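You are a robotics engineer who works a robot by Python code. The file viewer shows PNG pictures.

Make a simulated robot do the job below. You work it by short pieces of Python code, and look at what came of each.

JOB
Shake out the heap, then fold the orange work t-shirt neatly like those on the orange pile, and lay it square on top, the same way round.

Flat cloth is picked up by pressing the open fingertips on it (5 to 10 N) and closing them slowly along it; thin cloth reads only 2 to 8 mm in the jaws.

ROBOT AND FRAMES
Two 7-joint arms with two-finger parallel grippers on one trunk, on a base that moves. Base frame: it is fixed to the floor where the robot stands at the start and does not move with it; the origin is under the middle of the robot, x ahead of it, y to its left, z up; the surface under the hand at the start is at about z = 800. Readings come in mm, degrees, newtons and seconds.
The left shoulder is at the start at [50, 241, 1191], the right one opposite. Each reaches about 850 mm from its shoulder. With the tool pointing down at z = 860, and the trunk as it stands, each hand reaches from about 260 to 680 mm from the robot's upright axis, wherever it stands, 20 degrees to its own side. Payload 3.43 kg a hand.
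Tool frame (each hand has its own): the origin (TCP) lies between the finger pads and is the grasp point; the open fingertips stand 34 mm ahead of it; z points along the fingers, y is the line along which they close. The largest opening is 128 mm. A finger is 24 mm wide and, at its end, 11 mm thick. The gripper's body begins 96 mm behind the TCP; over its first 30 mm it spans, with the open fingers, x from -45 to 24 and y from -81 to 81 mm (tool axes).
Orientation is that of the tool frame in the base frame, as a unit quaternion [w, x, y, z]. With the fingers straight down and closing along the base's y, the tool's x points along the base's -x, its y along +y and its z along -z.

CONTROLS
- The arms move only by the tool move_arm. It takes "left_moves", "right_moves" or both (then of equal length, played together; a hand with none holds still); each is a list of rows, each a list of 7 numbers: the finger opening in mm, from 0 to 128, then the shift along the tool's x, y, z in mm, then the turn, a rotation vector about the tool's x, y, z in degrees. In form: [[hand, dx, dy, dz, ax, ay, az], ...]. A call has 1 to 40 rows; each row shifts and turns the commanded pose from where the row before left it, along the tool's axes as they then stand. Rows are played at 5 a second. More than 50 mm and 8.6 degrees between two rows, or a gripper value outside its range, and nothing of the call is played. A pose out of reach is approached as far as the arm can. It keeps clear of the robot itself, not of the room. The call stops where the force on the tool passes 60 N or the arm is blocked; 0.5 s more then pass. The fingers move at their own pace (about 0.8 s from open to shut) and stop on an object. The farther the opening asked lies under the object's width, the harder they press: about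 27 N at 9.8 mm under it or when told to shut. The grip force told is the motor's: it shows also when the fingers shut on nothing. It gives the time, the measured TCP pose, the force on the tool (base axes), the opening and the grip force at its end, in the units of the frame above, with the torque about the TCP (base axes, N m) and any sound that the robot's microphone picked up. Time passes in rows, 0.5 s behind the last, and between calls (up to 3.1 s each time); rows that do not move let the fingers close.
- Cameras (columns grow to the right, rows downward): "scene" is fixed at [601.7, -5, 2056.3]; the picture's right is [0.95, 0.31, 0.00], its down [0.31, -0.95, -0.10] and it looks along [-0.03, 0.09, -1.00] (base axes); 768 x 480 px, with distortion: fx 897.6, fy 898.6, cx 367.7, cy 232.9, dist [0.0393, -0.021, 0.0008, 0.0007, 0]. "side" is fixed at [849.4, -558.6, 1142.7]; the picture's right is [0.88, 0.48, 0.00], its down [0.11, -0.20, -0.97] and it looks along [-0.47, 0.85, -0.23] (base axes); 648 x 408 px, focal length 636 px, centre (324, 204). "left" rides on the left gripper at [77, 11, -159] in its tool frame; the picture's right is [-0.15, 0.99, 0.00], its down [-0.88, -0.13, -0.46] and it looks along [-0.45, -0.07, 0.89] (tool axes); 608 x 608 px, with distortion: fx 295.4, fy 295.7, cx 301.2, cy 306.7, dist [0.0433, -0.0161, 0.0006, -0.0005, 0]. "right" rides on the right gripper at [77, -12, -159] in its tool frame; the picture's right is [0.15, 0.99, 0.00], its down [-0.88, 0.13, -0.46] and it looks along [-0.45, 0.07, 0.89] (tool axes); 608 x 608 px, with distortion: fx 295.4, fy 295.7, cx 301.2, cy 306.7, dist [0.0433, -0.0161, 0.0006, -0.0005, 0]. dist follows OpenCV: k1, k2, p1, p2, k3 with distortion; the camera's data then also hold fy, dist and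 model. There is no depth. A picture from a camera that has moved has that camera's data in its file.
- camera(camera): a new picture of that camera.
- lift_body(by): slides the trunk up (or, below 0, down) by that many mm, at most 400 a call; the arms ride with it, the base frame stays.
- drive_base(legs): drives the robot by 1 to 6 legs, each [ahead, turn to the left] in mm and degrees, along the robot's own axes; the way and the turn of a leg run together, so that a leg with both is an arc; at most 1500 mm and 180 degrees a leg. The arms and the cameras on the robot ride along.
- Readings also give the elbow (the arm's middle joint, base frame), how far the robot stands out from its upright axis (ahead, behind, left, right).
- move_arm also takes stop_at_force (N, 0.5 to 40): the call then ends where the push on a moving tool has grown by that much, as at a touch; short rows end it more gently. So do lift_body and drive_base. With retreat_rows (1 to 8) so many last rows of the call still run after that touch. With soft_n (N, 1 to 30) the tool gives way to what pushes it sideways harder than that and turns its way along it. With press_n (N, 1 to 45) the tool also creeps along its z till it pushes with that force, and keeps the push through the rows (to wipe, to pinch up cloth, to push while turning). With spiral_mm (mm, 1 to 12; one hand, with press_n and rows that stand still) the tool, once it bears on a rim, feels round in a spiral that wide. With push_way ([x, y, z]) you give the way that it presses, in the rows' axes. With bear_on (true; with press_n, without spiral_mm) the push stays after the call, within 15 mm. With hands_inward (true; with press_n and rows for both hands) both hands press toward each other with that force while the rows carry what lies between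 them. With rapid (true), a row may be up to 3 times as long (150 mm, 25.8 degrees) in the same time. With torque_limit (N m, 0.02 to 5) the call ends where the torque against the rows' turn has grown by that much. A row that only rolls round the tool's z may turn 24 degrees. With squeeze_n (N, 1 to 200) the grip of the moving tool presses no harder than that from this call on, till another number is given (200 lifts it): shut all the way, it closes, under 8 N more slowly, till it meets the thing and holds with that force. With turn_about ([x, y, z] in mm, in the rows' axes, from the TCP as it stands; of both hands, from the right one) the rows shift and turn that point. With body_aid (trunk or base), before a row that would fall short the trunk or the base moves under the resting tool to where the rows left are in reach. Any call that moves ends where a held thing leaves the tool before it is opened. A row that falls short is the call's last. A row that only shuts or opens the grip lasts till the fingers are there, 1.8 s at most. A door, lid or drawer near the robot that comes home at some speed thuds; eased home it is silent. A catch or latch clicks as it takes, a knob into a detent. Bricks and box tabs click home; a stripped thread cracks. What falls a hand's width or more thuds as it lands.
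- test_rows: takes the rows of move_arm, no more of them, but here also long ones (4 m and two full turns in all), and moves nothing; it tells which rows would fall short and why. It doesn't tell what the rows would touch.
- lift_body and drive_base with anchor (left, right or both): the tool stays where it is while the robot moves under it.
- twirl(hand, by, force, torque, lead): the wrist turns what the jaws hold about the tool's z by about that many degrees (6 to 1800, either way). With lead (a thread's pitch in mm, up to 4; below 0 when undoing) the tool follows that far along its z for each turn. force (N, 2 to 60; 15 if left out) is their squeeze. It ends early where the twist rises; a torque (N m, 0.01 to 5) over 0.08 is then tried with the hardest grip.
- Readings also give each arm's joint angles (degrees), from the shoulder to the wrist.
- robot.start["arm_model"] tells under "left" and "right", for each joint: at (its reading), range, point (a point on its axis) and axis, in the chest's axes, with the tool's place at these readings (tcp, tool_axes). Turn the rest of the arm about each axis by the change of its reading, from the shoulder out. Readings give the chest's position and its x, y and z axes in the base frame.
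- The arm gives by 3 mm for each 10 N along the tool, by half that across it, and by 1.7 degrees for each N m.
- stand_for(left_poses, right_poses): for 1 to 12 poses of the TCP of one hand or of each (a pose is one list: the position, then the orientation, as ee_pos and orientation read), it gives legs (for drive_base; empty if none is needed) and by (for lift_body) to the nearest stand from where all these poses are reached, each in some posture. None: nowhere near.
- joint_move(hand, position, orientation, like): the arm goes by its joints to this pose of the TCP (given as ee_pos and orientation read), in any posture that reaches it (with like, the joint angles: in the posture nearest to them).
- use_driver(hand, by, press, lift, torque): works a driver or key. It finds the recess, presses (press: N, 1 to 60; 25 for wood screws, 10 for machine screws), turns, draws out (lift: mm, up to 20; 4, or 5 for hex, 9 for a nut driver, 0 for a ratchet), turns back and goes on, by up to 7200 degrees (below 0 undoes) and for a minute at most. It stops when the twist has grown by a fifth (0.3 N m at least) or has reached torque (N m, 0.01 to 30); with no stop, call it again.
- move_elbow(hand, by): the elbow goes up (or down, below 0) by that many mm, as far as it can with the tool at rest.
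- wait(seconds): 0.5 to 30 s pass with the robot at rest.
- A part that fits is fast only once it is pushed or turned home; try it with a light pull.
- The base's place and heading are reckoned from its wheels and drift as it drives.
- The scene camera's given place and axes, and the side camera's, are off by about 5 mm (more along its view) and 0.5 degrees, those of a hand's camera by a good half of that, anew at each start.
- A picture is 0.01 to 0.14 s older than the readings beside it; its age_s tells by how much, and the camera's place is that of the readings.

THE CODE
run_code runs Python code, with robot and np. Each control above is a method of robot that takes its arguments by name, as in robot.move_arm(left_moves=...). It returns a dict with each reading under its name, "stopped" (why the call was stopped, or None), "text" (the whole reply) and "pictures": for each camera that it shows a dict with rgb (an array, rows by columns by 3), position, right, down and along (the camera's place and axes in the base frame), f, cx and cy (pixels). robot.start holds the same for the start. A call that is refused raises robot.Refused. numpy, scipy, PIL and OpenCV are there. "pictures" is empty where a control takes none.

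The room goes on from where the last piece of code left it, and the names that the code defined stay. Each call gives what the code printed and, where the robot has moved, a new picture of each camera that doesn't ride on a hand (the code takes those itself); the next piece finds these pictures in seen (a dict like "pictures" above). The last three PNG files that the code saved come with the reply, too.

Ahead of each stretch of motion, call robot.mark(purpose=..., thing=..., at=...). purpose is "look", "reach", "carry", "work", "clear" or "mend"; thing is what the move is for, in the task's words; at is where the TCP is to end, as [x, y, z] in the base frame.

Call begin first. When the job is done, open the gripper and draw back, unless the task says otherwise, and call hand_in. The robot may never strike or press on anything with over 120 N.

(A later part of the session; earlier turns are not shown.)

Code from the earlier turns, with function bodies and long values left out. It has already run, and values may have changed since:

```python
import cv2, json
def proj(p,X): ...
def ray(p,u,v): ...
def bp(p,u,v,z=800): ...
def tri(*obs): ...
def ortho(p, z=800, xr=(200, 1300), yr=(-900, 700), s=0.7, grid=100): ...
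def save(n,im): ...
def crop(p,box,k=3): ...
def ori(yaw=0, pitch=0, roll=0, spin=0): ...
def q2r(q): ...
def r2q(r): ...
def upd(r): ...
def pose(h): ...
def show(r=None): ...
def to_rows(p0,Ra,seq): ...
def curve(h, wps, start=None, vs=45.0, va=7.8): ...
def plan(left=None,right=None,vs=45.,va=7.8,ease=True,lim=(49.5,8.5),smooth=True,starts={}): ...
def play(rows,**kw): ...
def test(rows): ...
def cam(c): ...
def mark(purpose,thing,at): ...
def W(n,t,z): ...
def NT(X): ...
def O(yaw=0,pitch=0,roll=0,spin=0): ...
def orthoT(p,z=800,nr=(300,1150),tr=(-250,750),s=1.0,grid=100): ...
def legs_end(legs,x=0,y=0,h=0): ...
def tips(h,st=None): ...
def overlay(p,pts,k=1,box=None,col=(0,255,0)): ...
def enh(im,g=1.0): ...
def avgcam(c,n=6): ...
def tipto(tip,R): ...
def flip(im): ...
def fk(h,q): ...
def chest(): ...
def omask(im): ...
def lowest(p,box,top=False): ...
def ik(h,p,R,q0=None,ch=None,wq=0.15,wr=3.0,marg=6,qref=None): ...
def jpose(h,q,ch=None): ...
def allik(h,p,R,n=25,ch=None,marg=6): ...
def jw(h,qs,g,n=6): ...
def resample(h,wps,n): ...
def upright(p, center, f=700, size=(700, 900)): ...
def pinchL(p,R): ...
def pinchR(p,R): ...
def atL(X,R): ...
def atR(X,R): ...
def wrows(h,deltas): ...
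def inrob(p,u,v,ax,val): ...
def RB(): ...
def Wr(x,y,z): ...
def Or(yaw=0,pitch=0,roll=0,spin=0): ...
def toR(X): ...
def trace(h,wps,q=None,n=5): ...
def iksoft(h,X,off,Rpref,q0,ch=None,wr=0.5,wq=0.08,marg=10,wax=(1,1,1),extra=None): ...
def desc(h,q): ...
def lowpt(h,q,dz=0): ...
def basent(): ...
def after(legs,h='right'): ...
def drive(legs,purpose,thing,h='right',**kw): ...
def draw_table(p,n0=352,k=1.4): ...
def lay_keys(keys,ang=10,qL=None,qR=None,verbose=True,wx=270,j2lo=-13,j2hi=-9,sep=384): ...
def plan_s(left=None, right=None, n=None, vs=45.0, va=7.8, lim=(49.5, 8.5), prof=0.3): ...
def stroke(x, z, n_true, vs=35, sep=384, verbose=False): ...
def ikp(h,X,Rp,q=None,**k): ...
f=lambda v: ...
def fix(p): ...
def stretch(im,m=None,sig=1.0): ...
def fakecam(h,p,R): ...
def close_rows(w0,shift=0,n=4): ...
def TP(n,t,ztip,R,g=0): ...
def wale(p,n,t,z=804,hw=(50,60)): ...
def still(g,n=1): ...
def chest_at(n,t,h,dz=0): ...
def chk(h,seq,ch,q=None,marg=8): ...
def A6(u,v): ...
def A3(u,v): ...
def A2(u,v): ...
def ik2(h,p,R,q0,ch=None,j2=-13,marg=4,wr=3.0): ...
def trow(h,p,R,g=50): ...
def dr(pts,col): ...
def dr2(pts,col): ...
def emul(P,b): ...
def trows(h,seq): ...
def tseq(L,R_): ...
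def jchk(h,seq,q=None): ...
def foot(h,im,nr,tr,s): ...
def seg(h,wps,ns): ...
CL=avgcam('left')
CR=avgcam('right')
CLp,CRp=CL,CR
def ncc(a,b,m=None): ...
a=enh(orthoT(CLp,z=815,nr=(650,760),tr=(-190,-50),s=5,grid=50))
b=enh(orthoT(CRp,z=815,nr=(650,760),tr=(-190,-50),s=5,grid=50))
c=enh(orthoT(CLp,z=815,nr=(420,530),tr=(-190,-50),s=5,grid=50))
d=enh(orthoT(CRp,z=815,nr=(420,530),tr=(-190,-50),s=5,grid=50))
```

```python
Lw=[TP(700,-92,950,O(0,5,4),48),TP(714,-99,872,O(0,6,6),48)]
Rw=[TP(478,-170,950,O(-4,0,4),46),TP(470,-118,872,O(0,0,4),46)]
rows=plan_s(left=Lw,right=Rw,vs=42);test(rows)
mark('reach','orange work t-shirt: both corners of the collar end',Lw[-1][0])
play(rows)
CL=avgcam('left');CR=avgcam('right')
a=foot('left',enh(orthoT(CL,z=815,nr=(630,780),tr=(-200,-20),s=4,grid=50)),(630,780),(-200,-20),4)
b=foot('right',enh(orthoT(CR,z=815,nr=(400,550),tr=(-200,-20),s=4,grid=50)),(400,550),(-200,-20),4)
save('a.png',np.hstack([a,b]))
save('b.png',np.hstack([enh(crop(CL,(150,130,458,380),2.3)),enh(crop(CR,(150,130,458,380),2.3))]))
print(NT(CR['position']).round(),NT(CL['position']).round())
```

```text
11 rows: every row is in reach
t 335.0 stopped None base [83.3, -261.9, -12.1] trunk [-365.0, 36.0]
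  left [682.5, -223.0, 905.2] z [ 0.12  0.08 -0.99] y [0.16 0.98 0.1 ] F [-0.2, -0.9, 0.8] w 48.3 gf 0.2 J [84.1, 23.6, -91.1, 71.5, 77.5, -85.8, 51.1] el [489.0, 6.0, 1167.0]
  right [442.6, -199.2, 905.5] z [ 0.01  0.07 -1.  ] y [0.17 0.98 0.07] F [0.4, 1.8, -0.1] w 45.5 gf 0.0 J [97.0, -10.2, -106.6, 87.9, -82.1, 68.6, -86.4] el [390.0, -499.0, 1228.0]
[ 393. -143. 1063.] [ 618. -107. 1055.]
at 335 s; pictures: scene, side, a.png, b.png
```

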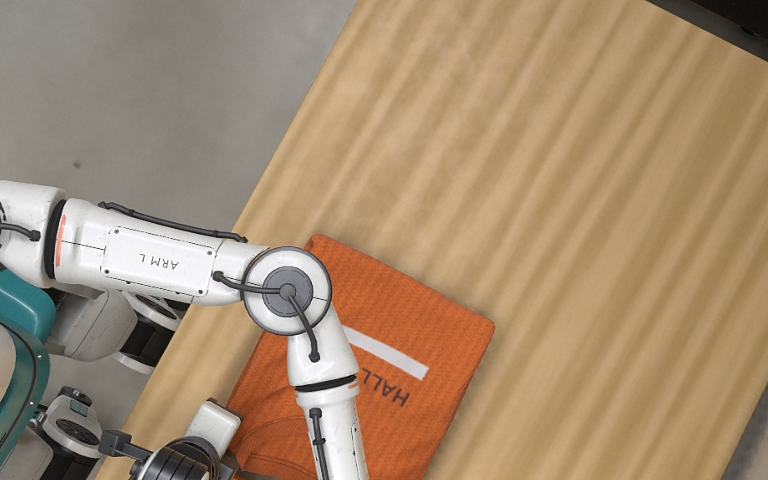

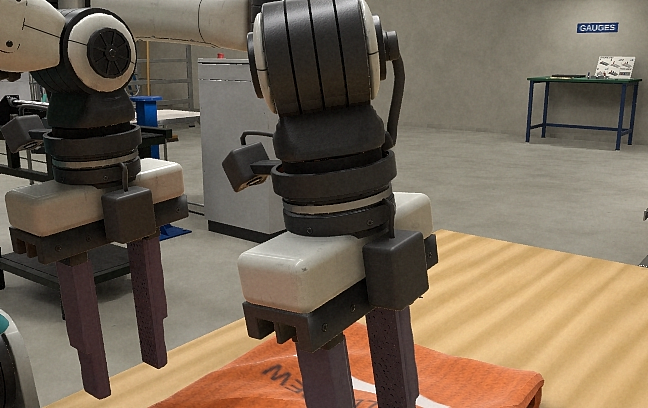

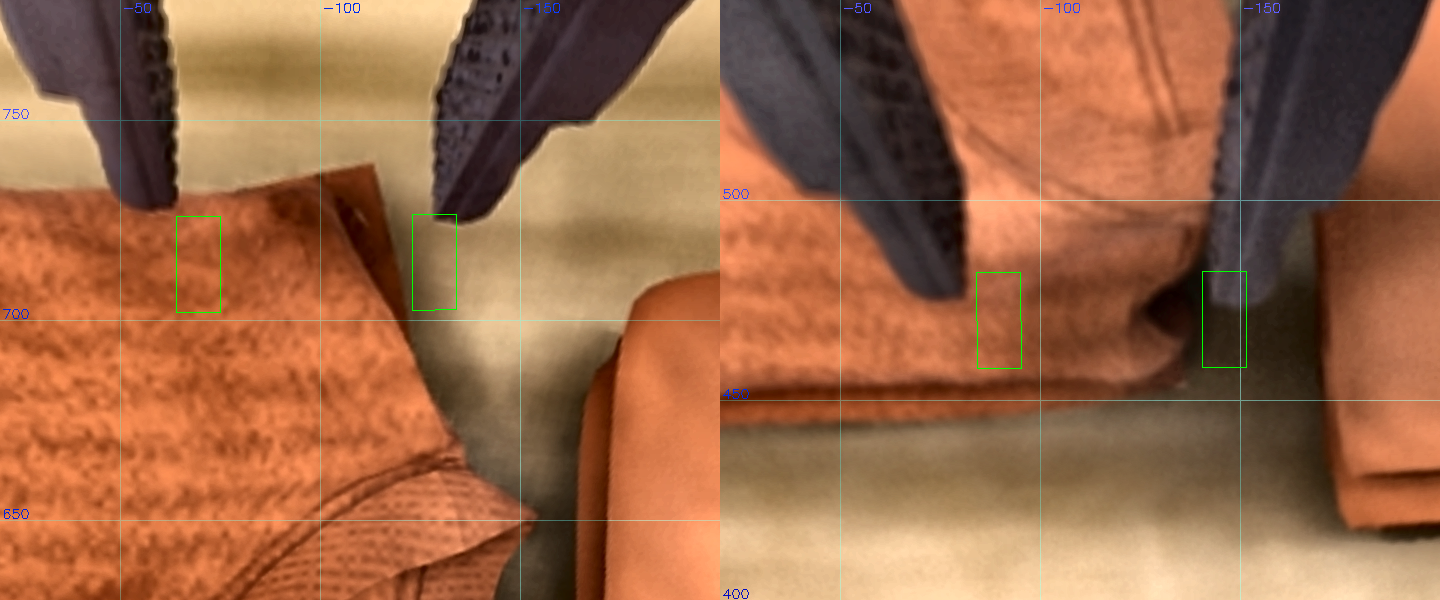

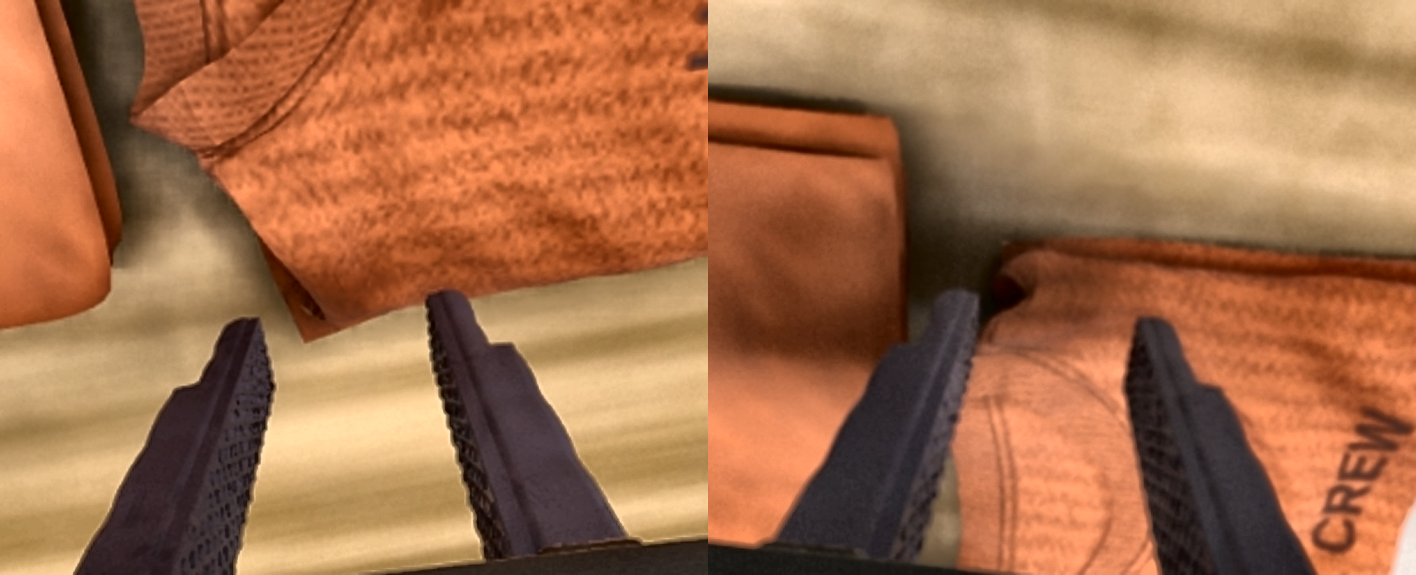

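```python
Lw=[TP(715,-101.5,813,O(0,6,6),48)]
Rw=[TP(470,-120,812,O(0,0,4),46)]
rows=plan_s(left=Lw,right=Rw,vs=20)
mark('reach','orange work t-shirt: pinch both corners of the collar end',Lw[-1][0])
play(rows)
CLa=avgcam('left');CRa=avgcam('right')
play({'left_moves':close_rows(48,12),'right_moves':close_rows(46,12)},press_n=8,squeeze_n=30)
SC=avgcam('scene');SD=avgcam('side');CL=avgcam('left');CR=avgcam('right')
save('a.png',np.vstack([np.hstack([enh(crop(p,(170,150,438,340),2.6)) for p in ps]) for ps in ((CLa,CRa),(CL,CR))]))
for h in('left','right'):print(NT(tips(h).mean(0)).round(1))
```

```text
t 336.3 stopped None base [83.3, -261.9, -12.1] trunk [-362.0, 39.0]
  left [683.2, -225.0, 847.6] z [ 0.12  0.08 -0.99] y [0.16 0.98 0.1 ] F [0.6, 0.2, 1.5] w 48.3 gf 0.0 J [78.4, 21.7, -92.3, 67.5, 73.9, -80.4, 50.5] el [485.0, -3.0, 1137.0]
  right [441.9, -201.4, 846.6] z [ 0.02  0.07 -1.  ] y [0.17 0.98 0.07] F [0.7, 0.4, 1.4] w 45.5 gf 0.1 J [91.1, -11.5, -112.3, 85.9, -87.7, 63.4, -85.5] el [391.0, -493.0, 1195.0]
t 339.0 stopped None base [83.3, -261.9, -12.1] trunk [-368.0, 33.0]
  left [685.7, -213.0, 842.9] z [ 0.13  0.09 -0.99] y [0.16 0.98 0.11] F [-1.9, 1.6, 7.7] w 4.3 gf 26.6 J [77.7, 23.2, -92.2, 68.1, 73.1, -79.8, 50.1] el [484.0, 5.0, 1134.0]
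  right [444.3, -189.5, 842.3] z [ 0.03  0.06 -1.  ] y [0.17 0.98 0.07] F [0.4, -1.2, 8.6] w 4.3 gf 27.5 J [90.2, -14.0, -112.6, 82.7, -87.9, 63.7, -85.5] el [390.0, -479.0, 1191.0]
[715.8 -88.5 809.3]
[ 470.7 -108.2  808.4]
at 339 s; pictures: scene, side, a.png
```

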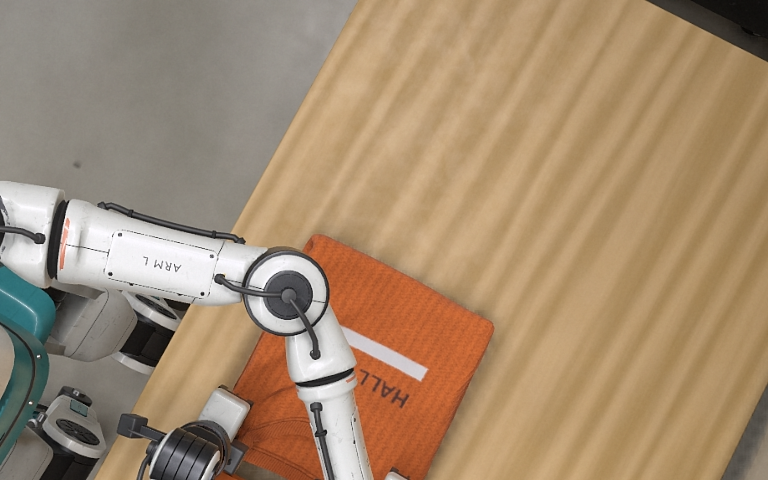

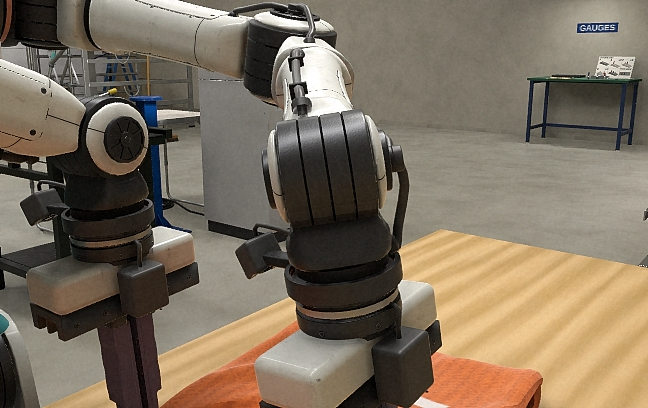

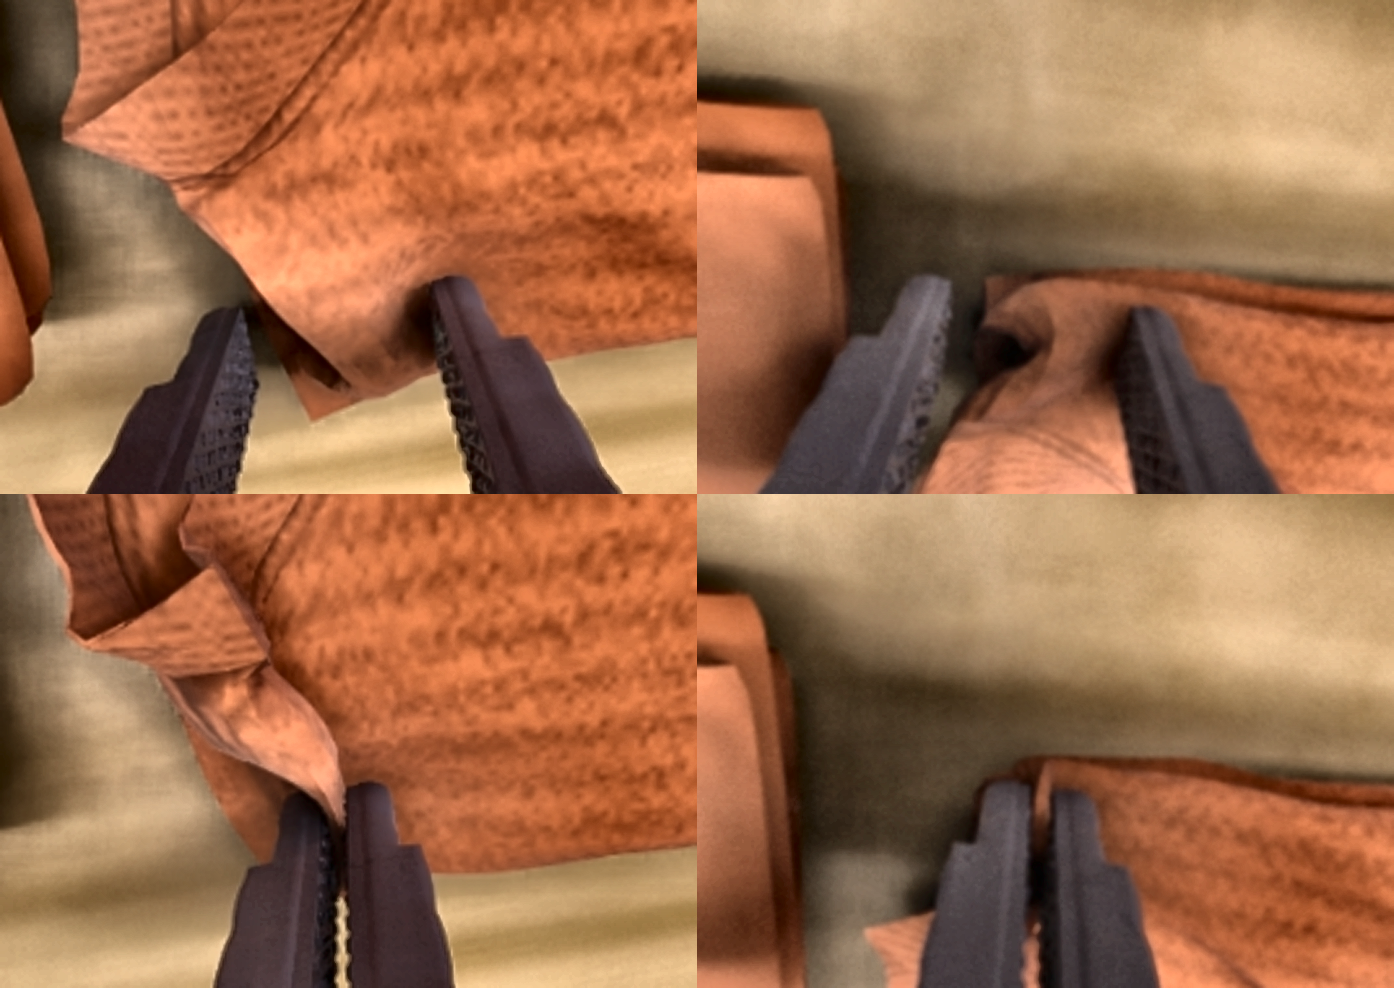

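```python
Lw=[TP(716,-89,816,O(0,6,7),38),TP(716,-91,817,O(0,6,8),38),TP(716,-91,811,O(0,6,8),38)]
Rw=[TP(470.5,-108,815,O(0,0,6),37),TP(470,-108,816,O(0,0,8),37),TP(470,-108,810,O(0,0,8),37)]
ns=[2,3,2]
rows={'left_moves':seg('left',Lw,ns),'right_moves':seg('right',Rw,ns)}
mark('mend','orange work t-shirt: take the hem into the pinch too',Lw[-1][0])
play(rows)
play({'left_moves':still(38,4),'right_moves':still(37,4)},press_n=8)
CLa=avgcam('left');CRa=avgcam('right')
save('a.png',np.hstack([enh(crop(p,(170,150,438,340),2.8)) for p in (CLa,CRa)]))
for h in('left','right'):print(NT(tips(h)).round(1))
```

```text
t 340.9 stopped None base [83.3, -261.9, -12.1] trunk [-368.0, 33.0]
  left [686.1, -215.6, 840.9] z [ 0.12  0.12 -0.99] y [0.16 0.98 0.14] F [0.2, 0.5, 2.0] w 38.4 gf 0.8 J [77.8, 21.3, -92.7, 66.1, 72.7, -81.2, 50.0] el [485.0, -5.0, 1134.0]
  right [443.7, -191.5, 841.0] z [ 0.02  0.14 -0.99] y [0.17 0.98 0.14] F [1.0, 1.1, 2.7] w 37.4 gf 0.0 J [89.4, -10.3, -112.1, 86.0, -89.2, 60.0, -86.2] el [391.0, -499.0, 1186.0]
t 341.8 stopped None base [83.3, -261.9, -12.1] trunk [-368.0, 33.0]
  left [686.1, -215.6, 839.9] z [ 0.12  0.12 -0.99] y [0.16 0.98 0.13] F [-0.3, 1.2, 7.3] w 38.1 gf 0.1 J [77.6, 21.2, -92.6, 65.8, 72.6, -81.0, 49.9] el [485.0, -5.0, 1133.0]
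  right [443.9, -191.4, 839.0] z [ 0.02  0.14 -0.99] y [0.17 0.98 0.14] F [1.2, 0.6, 7.6] w 37.2 gf 0.0 J [89.1, -10.3, -112.3, 85.9, -89.5, 59.6, -86.2] el [391.0, -499.0, 1185.0]
[[ 728.5 -109.   805. ]
 [ 704.6 -109.   802.6]
 [ 704.8 -119.8  801.1]
 [ 728.6 -119.9  803.6]
 [ 728.   -71.2  810.2]
 [ 704.1  -71.2  807.7]
 [ 704.   -60.3  809.2]
 [ 727.9  -60.3  811.6]]
[[ 482.1 -125.9  802.7]
 [ 458.1 -126.   802.8]
 [ 458.1 -136.9  801.2]
 [ 482.1 -136.8  801.1]
 [ 481.9  -89.1  807.9]
 [ 457.9  -89.2  808. ]
 [ 457.9  -78.3  809.6]
 [ 481.9  -78.2  809.5]]
at 342 s; pictures: scene, side, a.png
```

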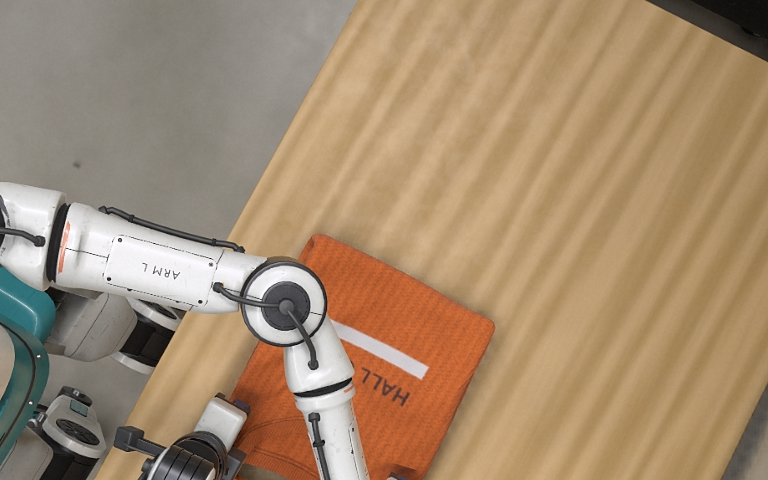

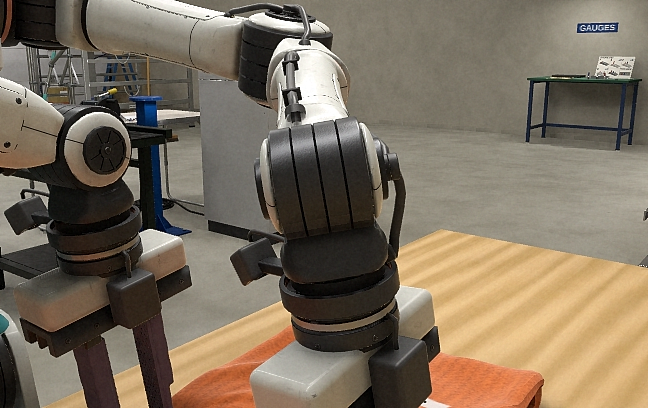

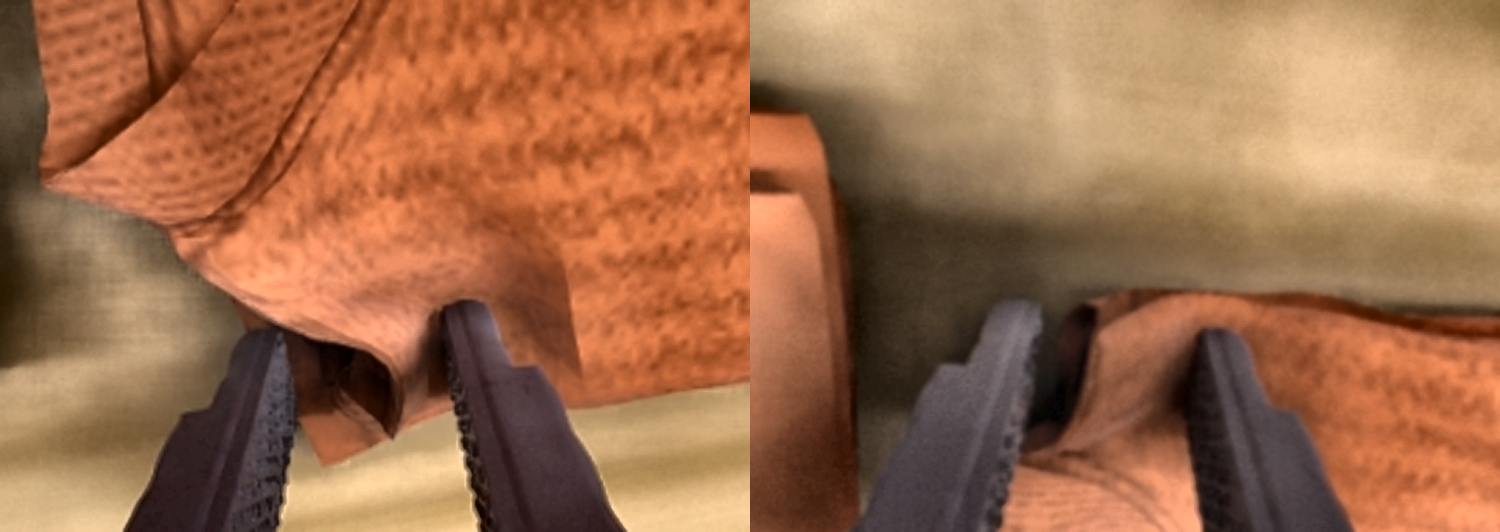

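```python
def close2(w0,dy,dz,n=6):
    ws=np.linspace(w0,7,n+1)[1:]
    return [[float(ws[0]),0,0,0,0,0,0]]+[[float(w),0,dy/n,dz/n,0,0,0] for w in ws[1:]]+[[0,0,dy/n,dz/n,0,0,0]]+still(0,3)
mark('mend','orange work t-shirt: take the hem into the pinch too',pose('left')[0])
play({'left_moves':close2(38,13,2.8),'right_moves':close2(37,12,2.8)},squeeze_n=30)
CLa=avgcam('left');CRa=avgcam('right')
save('a.png',np.hstack([enh(crop(p,(170,150,438,340),2.8)) for p in (CLa,CRa)]))
for h in('left','right'):print(NT(tips(h).mean(0)).round(1))
```

```text
t 344.2 stopped None base [83.3, -261.9, -12.1] trunk [-368.0, 33.0]
  left [688.4, -205.7, 839.8] z [ 0.13  0.12 -0.99] y [0.16 0.98 0.13] F [0.1, -2.3, 8.0] w 8.7 gf 5.5 J [77.4, 22.9, -92.4, 66.9, 72.3, -80.5, 49.3] el [484.0, 4.0, 1132.0]
  right [446.7, -180.3, 840.8] z [ 0.02  0.14 -0.99] y [0.17 0.97 0.15] F [1.5, -5.2, 12.4] w 6.9 gf 14.4 J [88.6, -12.1, -111.7, 83.2, -88.8, 60.3, -87.0] el [391.0, -489.0, 1183.0]
[717.1 -79.9 806.3]
[470.9 -96.  807.2]
at 344 s; pictures: scene, side, a.png
```

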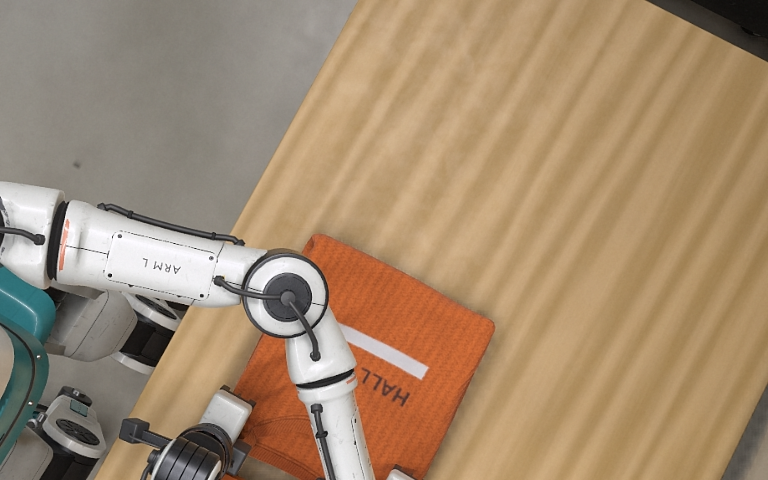

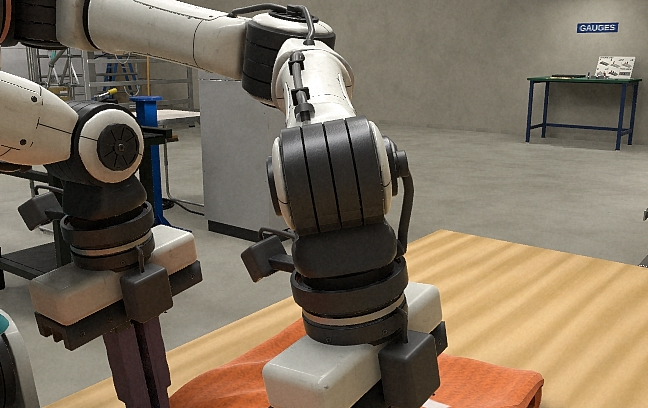

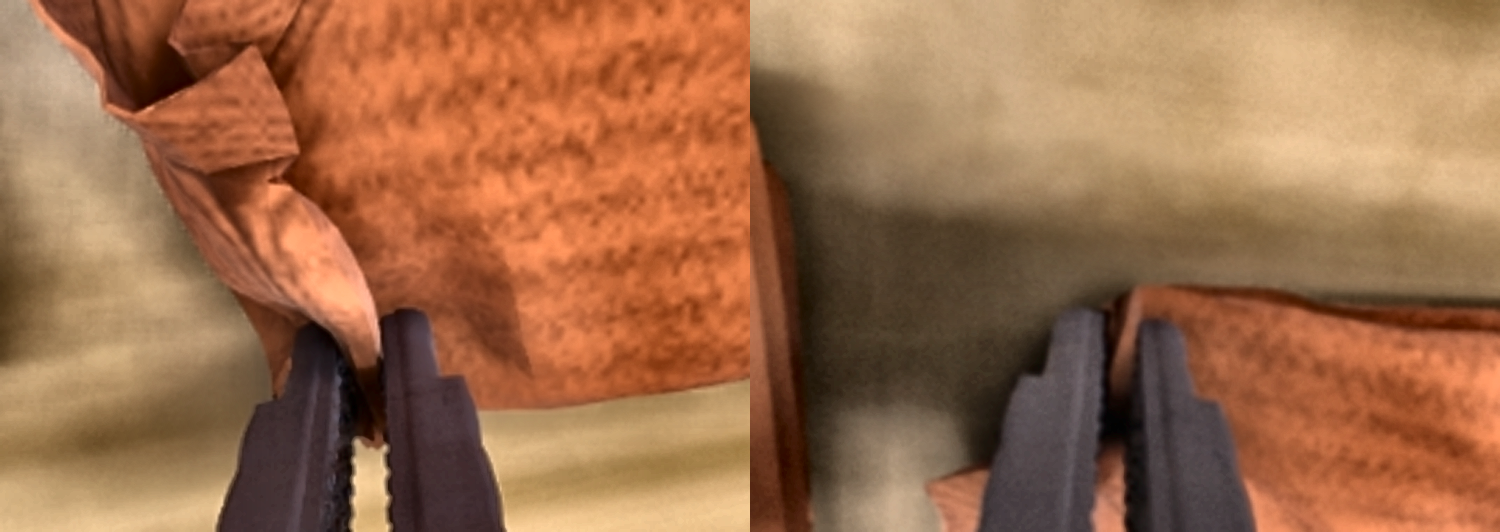

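```python
r=upd(robot.wait(seconds=0.5));show(r);print(r['text'][:1500])
```

```text
t 344.8 stopped None base [83.3, -261.9, -12.1] trunk [-368.0, 33.0]
  left [688.4, -205.7, 839.8] z [ 0.13  0.12 -0.99] y [0.16 0.98 0.13] F [-0.1, -2.4, 8.2] w 8.7 gf 5.4 J [77.4, 22.9, -92.4, 66.9, 72.3, -80.5, 49.3] el [484.0, 4.0, 1132.0]
  right [446.7, -180.3, 840.8] z [ 0.02  0.14 -0.99] y [0.17 0.97 0.15] F [1.5, -5.3, 12.4] w 6.9 gf 14.3 J [88.6, -12.1, -111.7, 83.2, -88.8, 60.3, -87.0] el [391.0, -489.0, 1183.0]
t: 344.8
left_ee_pos: [688.4, -205.7, 839.8]
left_orientation: [0.059, 0.083, 0.993, 0.063]
left_force: [-0.1, -2.4, 8.2]
left_mean force: [0.01, -2.21, 8.22]
left_torque: [-0.11, 0.01, -0.12]
left_grip_width: 8.7
left_grip_force: 5.4
left_joint angles: [77.4, 22.9, -92.4, 66.9, 72.3, -80.5, 49.3]
left_elbow: [484.0, 4.0, 1132.0]
right_ee_pos: [446.7, -180.3, 840.8]
right_orientation: [0.004, 0.085, 0.994, 0.073]
right_force: [1.5, -5.3, 12.4]
right_mean force: [1.46, -5.28, 12.32]
right_torque: [0.2, 0.19, 0.08]
right_grip_width: 6.9
right_grip_force: 14.3
right_joint angles: [88.6, -12.1, -111.7, 83.2, -88.8, 60.3, -87.0]
right_elbow: [391.0, -489.0, 1183.0]
trunk travel left (down, up): [-368.0, 33.0]
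robot x, y, heading: [83.3, -261.9, -12.1]
stands out: [620.0, 280.0, 410.0, 300.0]
chest position: [81.3, -262.0, 1197.2]
chest axes: [[0.9776, -0.2104, 0.0015], [0.2104, 0.9776, 0.0011], [-0.0017, -0.0008, 1.0]]
stops so far: 1
at 345 s; pictures: scene, side
```

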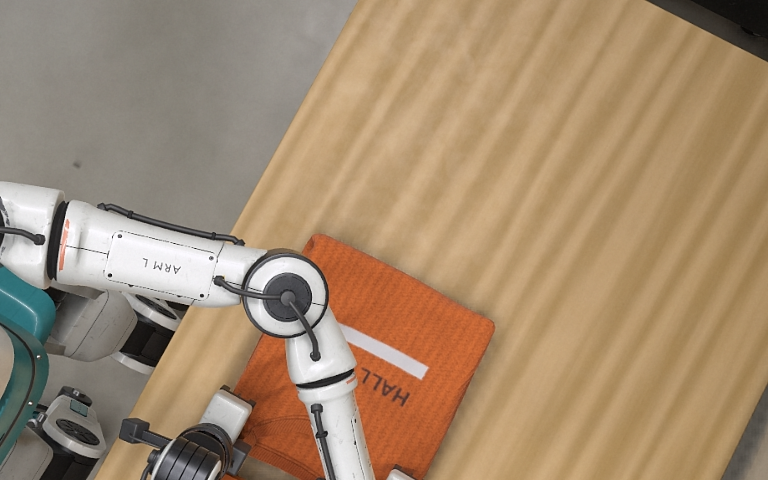

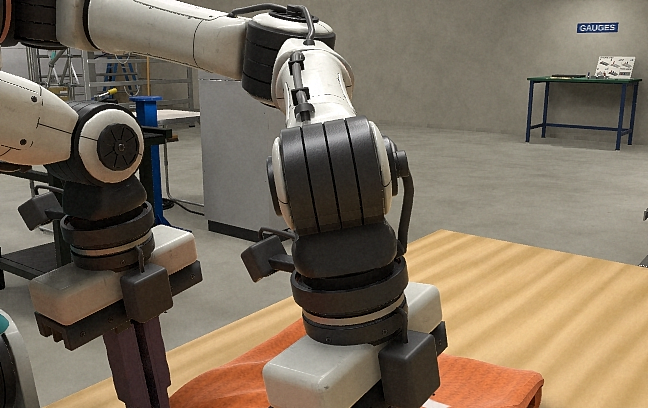

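```python
mark('reach','orange work t-shirt: firm grip on both corners',pose('left')[0]+[0,0,3])
rows={'left_moves':[[4,0,0,-2.5,0,0,0],[4,0,0,-1,0,0,0],[4,0,0,0,0,0,0]]+still(0,4),'right_moves':[[3.5,0,0,-3,0,0,0],[3.5,0,0,-1.5,0,0,0],[3.5,0,0,0,0,0,0]]+still(0,4)}
play(rows,squeeze_n=200)
CLa=avgcam('left');CRa=avgcam('right')
save('a.png',np.hstack([enh(crop(p,(170,150,438,340),2.8)) for p in (CLa,CRa)]))
for h in('left','right'):print(NT(tips(h).mean(0)).round(1))
```

```text
t 351.1 stopped None base [83.3, -261.9, -12.1] trunk [-368.0, 33.0]
  left [688.4, -203.6, 840.8] z [ 0.13  0.12 -0.99] y [0.16 0.98 0.13] F [-0.2, -1.7, 5.6] w 4.8 gf 26.7 J [77.5, 23.3, -92.3, 67.4, 72.2, -80.7, 49.5] el [483.0, 6.0, 1133.0]
  right [446.7, -179.7, 841.8] z [ 0.02  0.14 -0.99] y [0.17 0.98 0.14] F [1.5, -1.4, 3.8] w 6.4 gf 13.0 J [88.7, -12.1, -111.5, 83.3, -88.6, 60.4, -87.1] el [391.0, -489.0, 1183.0]
[716.7 -77.9 807.3]
[470.6 -95.5 808.2]
at 351 s; pictures: scene, side, a.png
```

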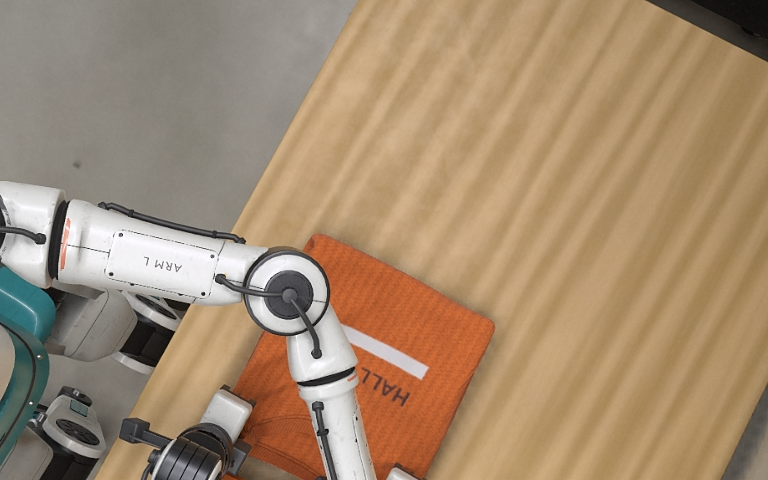

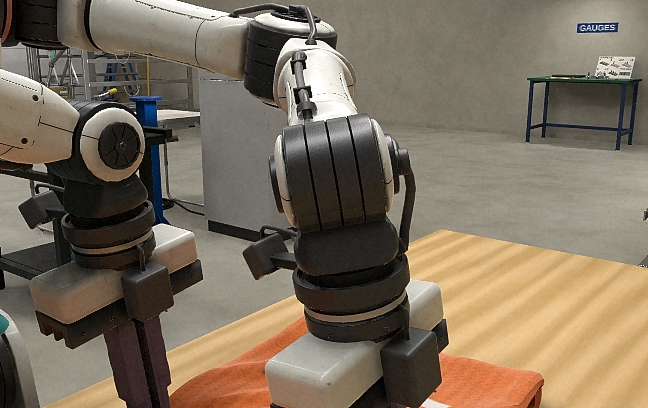

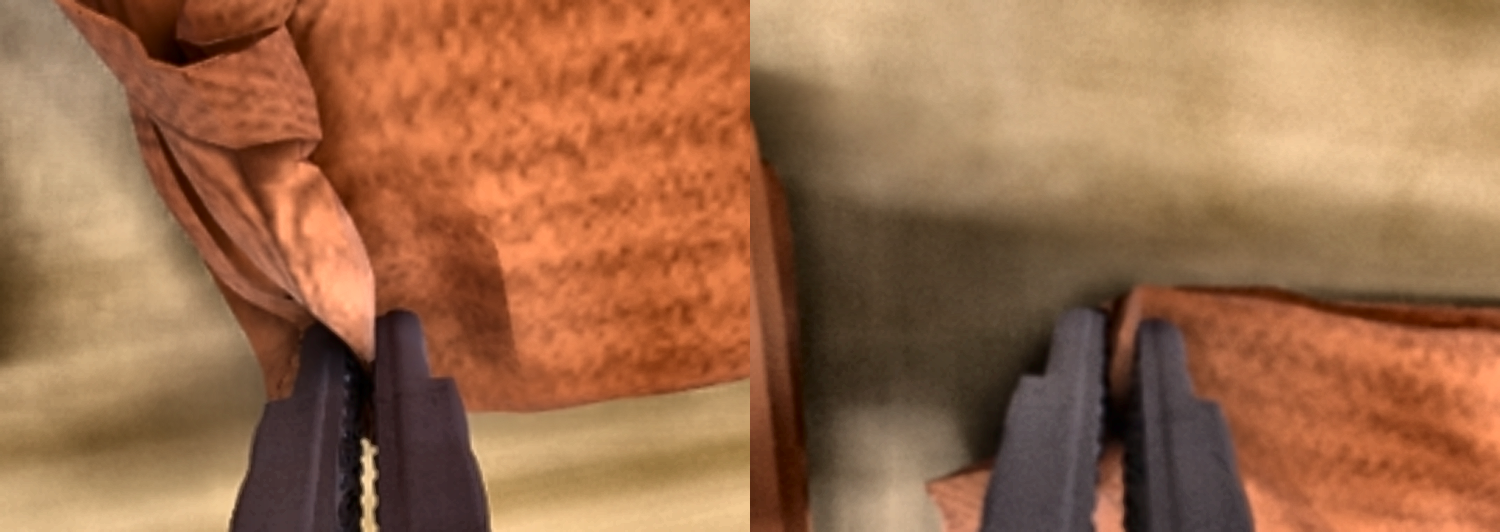

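```python
Lw=[TP(716.5,-80,868,O(0,6,4),0)]
Rw=[TP(470.5,-98,868,O(0,0,10),0)]
rows=plan_s(left=Lw,right=Rw,vs=18);test(rows)
mark('carry','orange work t-shirt: to the orange pile',Lw[-1][0])
play(rows)
SC=avgcam('scene');SD=avgcam('side');CL=avgcam('left');CR=avgcam('right')
save('a.png',np.hstack([enh(crop(p,(120,60,488,380),2.1)) for p in (CL,CR)]))
```

```text
5 rows: every row is in reach
t 352.6 stopped None base [83.3, -261.9, -12.1] trunk [-362.0, 39.0]
  left [688.8, -202.5, 899.1] z [ 0.11  0.06 -0.99] y [0.17 0.98 0.08] F [0.3, 0.1, -0.7] w 4.3 gf 27.0 J [81.6, 26.9, -87.8, 71.8, 76.3, -85.7, 47.8] el [484.0, 24.0, 1156.0]
  right [445.2, -182.7, 899.5] z [ 0.03  0.17 -0.98] y [0.17 0.97 0.17] F [1.6, 1.6, -1.1] w 5.3 gf 26.5 J [94.7, -8.5, -106.1, 89.7, -86.1, 63.3, -85.0] el [391.0, -508.0, 1216.1]
at 353 s; pictures: scene, side, a.png
```

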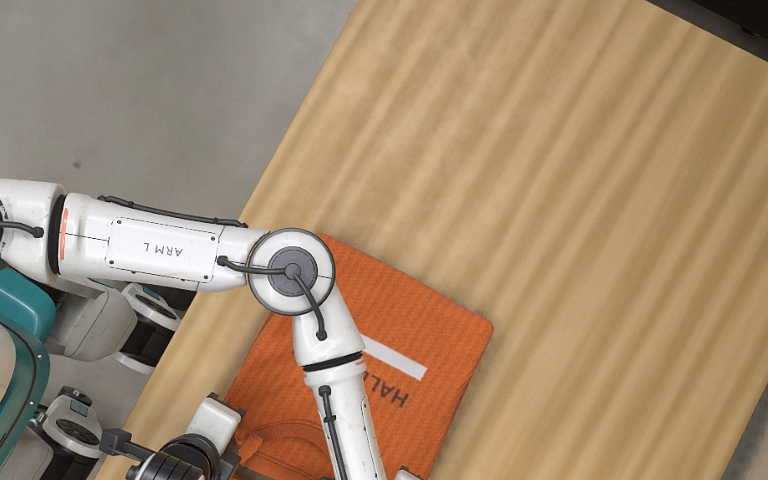

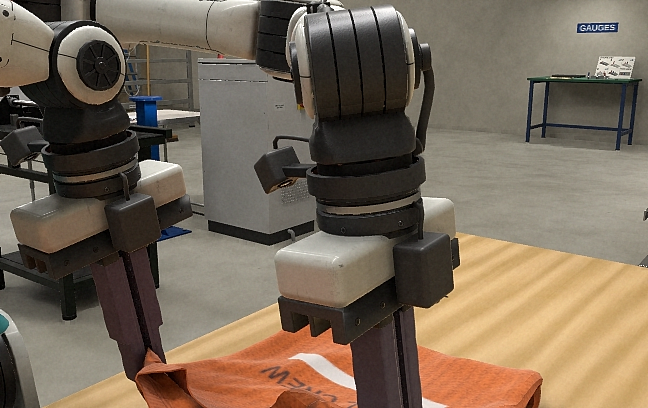

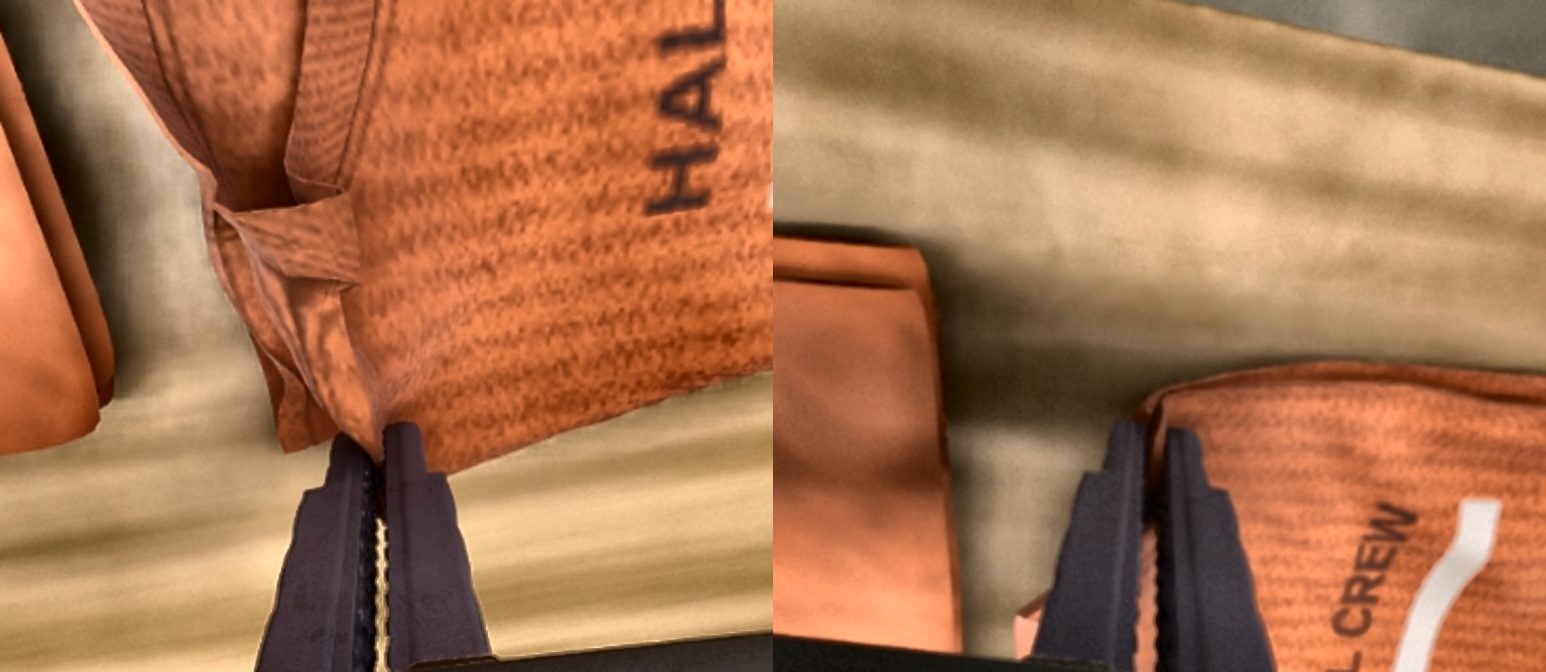

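```python
print([NT(bp(CL,120+u/2.1,60+v/2.1,803)).round() for u,v in ((285,452),(262,380),(215,260))])
save('b.png',enh(orthoT(CL,z=805,nr=(620,770),tr=(-170,-20),s=5,grid=50)))
Lw=[TP(716.5,-80,818,O(0,3,3.5),0),TP(716.5,-80,818,O(0,2,3.5),53),TP(716.5,-80,811,O(0,2,3.5),53)]
Rw=[TP(470.5,-97,820,O(0,0,9),0),TP(470.5,-97,816,O(0,0,9),0),TP(470.5,-97,816,O(0,0,9),0)]
ns=[4,4,2]
rows={'left_moves':seg('left',Lw,ns),'right_moves':seg('right',Rw,ns)}
mark('mend','orange work t-shirt: take the far hem corner into the pinch',Lw[-1][0])
play(rows)
CLa=avgcam('left')
save('a.png',enh(crop(CLa,(170,150,438,340),4)))
print(NT(tips('left')).round(1))
```

```text
[array([ 736., -118.,  803.]), array([ 703., -120.,  803.]), array([ 657., -126.,  803.])]
t 355.2 stopped None base [83.3, -261.9, -12.1] trunk [-362.0, 39.0]
  left [690.7, -204.5, 845.3] z [ 0.05  0.05 -1.  ] y [0.17 0.98 0.06] F [-1.0, 0.0, 0.4] w 53.3 gf 0.0 J [76.3, 23.1, -87.7, 62.6, 76.3, -82.2, 42.7] el [483.0, 5.0, 1128.0]
  right [445.7, -182.3, 849.0] z [ 0.03  0.16 -0.99] y [0.17 0.97 0.16] F [-0.3, -0.2, 3.2] w 5.3 gf 26.9 J [89.5, -10.7, -110.8, 85.7, -89.6, 60.2, -85.6] el [391.0, -497.0, 1187.0]
[[ 728.8 -107.6  810.3]
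 [ 704.8 -107.6  809.4]
 [ 704.8 -118.6  808.8]
 [ 728.8 -118.6  809.7]
 [ 728.8  -54.4  813.4]
 [ 704.8  -54.4  812.5]
 [ 704.8  -43.4  813.1]
 [ 728.8  -43.5  814. ]]
at 355 s; pictures: scene, side, b.png, a.png
```

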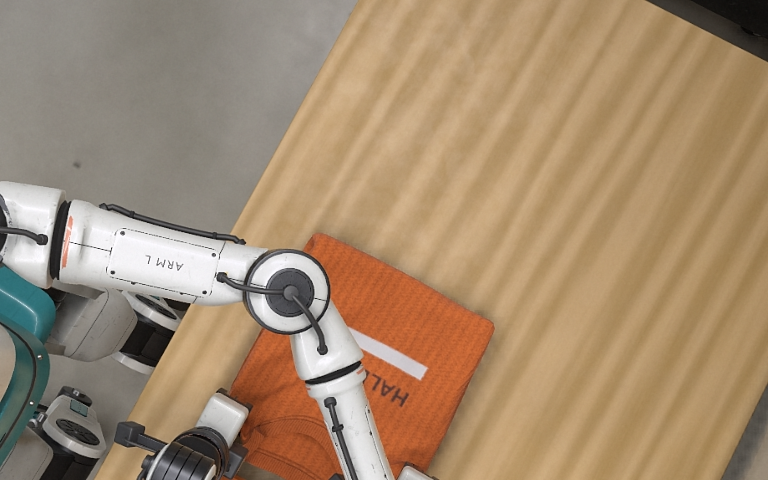

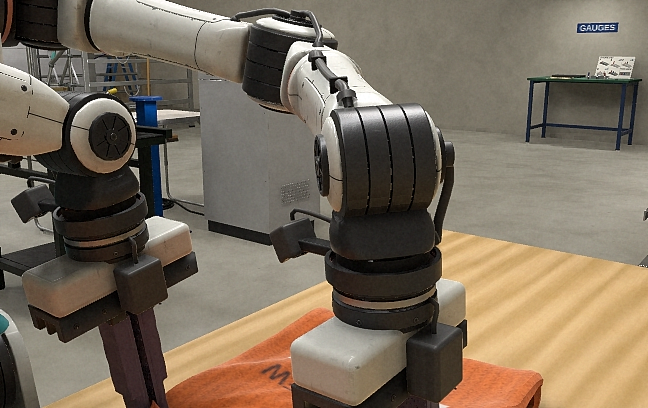

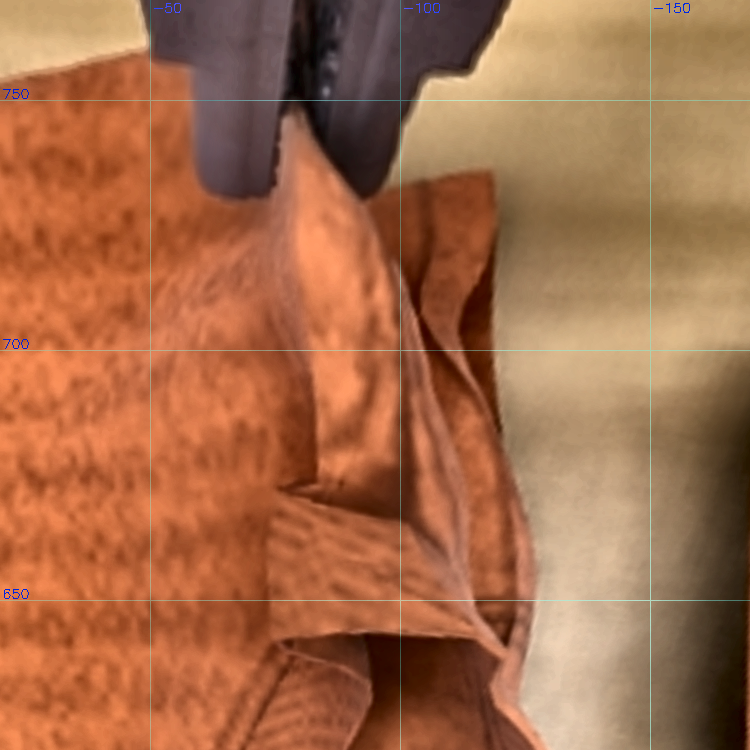

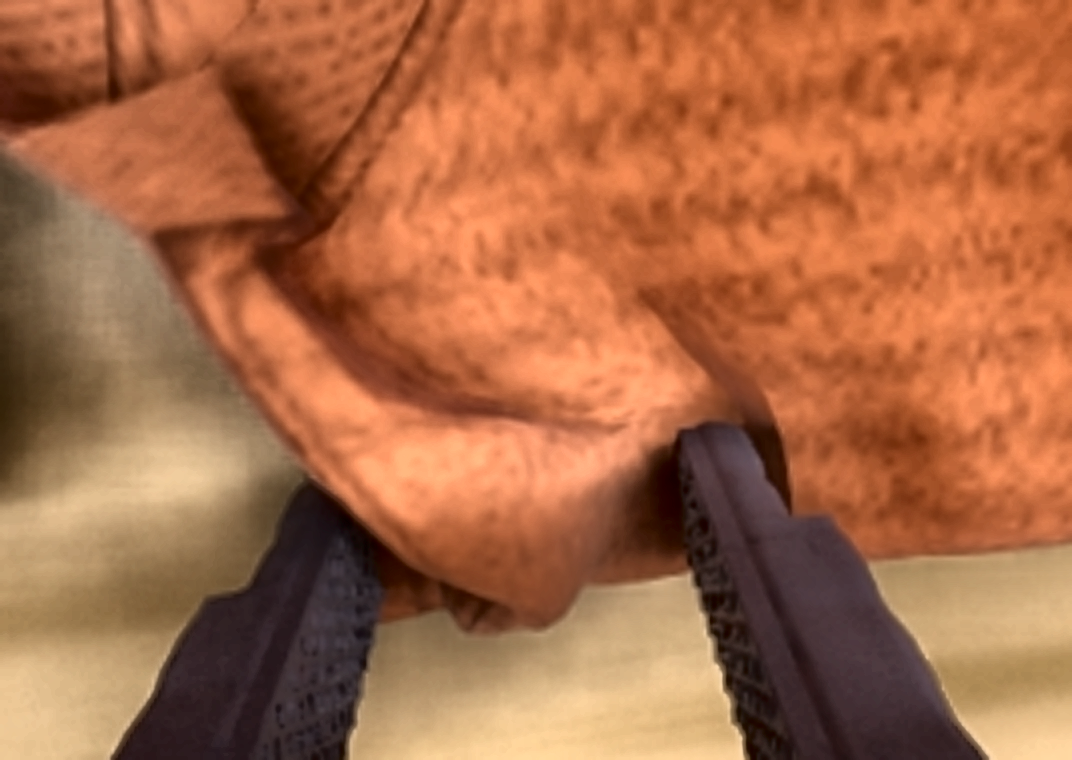

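```python
mark('mend','orange work t-shirt: take the far hem corner into the pinch',pose('left')[0]+W(0,20,-5))
play({'left_moves':still(53,5)},press_n=10)
print(NT(tips('left')).round(1))
play({'left_moves':close2(53,20,2.0,n=8)+still(0,2)})
CLa=avgcam('left')
save('a.png',enh(crop(CLa,(170,150,438,340),4)))
print(NT(tips('left').mean(0)).round(1))
```

```text
t 356.6 stopped None base [83.3, -261.9, -12.1] trunk [-368.0, 33.0]
  left [690.6, -204.3, 839.6] z [ 0.05  0.06 -1.  ] y [0.17 0.98 0.06] F [-1.7, 1.8, 10.1] w 53.3 gf 0.0 J [75.7, 22.6, -87.8, 61.7, 75.8, -81.8, 42.5] el [482.0, 3.0, 1125.0]
  right [445.2, -182.3, 849.2] z [ 0.03  0.16 -0.99] y [0.17 0.97 0.16] F [-0.1, -0.3, 3.0] w 5.3 gf 27.2 J [89.5, -10.7, -110.8, 85.7, -89.6, 60.2, -85.6] el [391.0, -497.0, 1187.0]
[[ 728.7 -107.2  804.4]
 [ 704.7 -107.2  803.6]
 [ 704.7 -118.2  802.9]
 [ 728.7 -118.2  803.7]
 [ 728.6  -54.   807.8]
 [ 704.6  -54.   806.9]
 [ 704.6  -43.   807.6]
 [ 728.6  -43.1  808.5]]
t 359.8 stopped None base [83.3, -261.9, -12.1] trunk [-368.0, 33.0]
  left [694.6, -187.0, 840.8] z [ 0.04  0.05 -1.  ] y [0.16 0.98 0.05] F [-0.6, -3.5, 9.8] w 6.7 gf 15.5 J [75.4, 25.3, -87.0, 62.8, 76.0, -81.5, 41.1] el [480.0, 17.0, 1125.0]
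  right [445.2, -182.5, 849.4] z [ 0.03  0.16 -0.99] y [0.17 0.97 0.16] F [-0.2, -0.2, 2.9] w 5.3 gf 27.1 J [89.5, -10.7, -110.8, 85.7, -89.6, 60.2, -85.6] el [391.0, -497.0, 1187.0]
[717.6 -63.2 806.9]
at 360 s; pictures: scene, side, a.png
```

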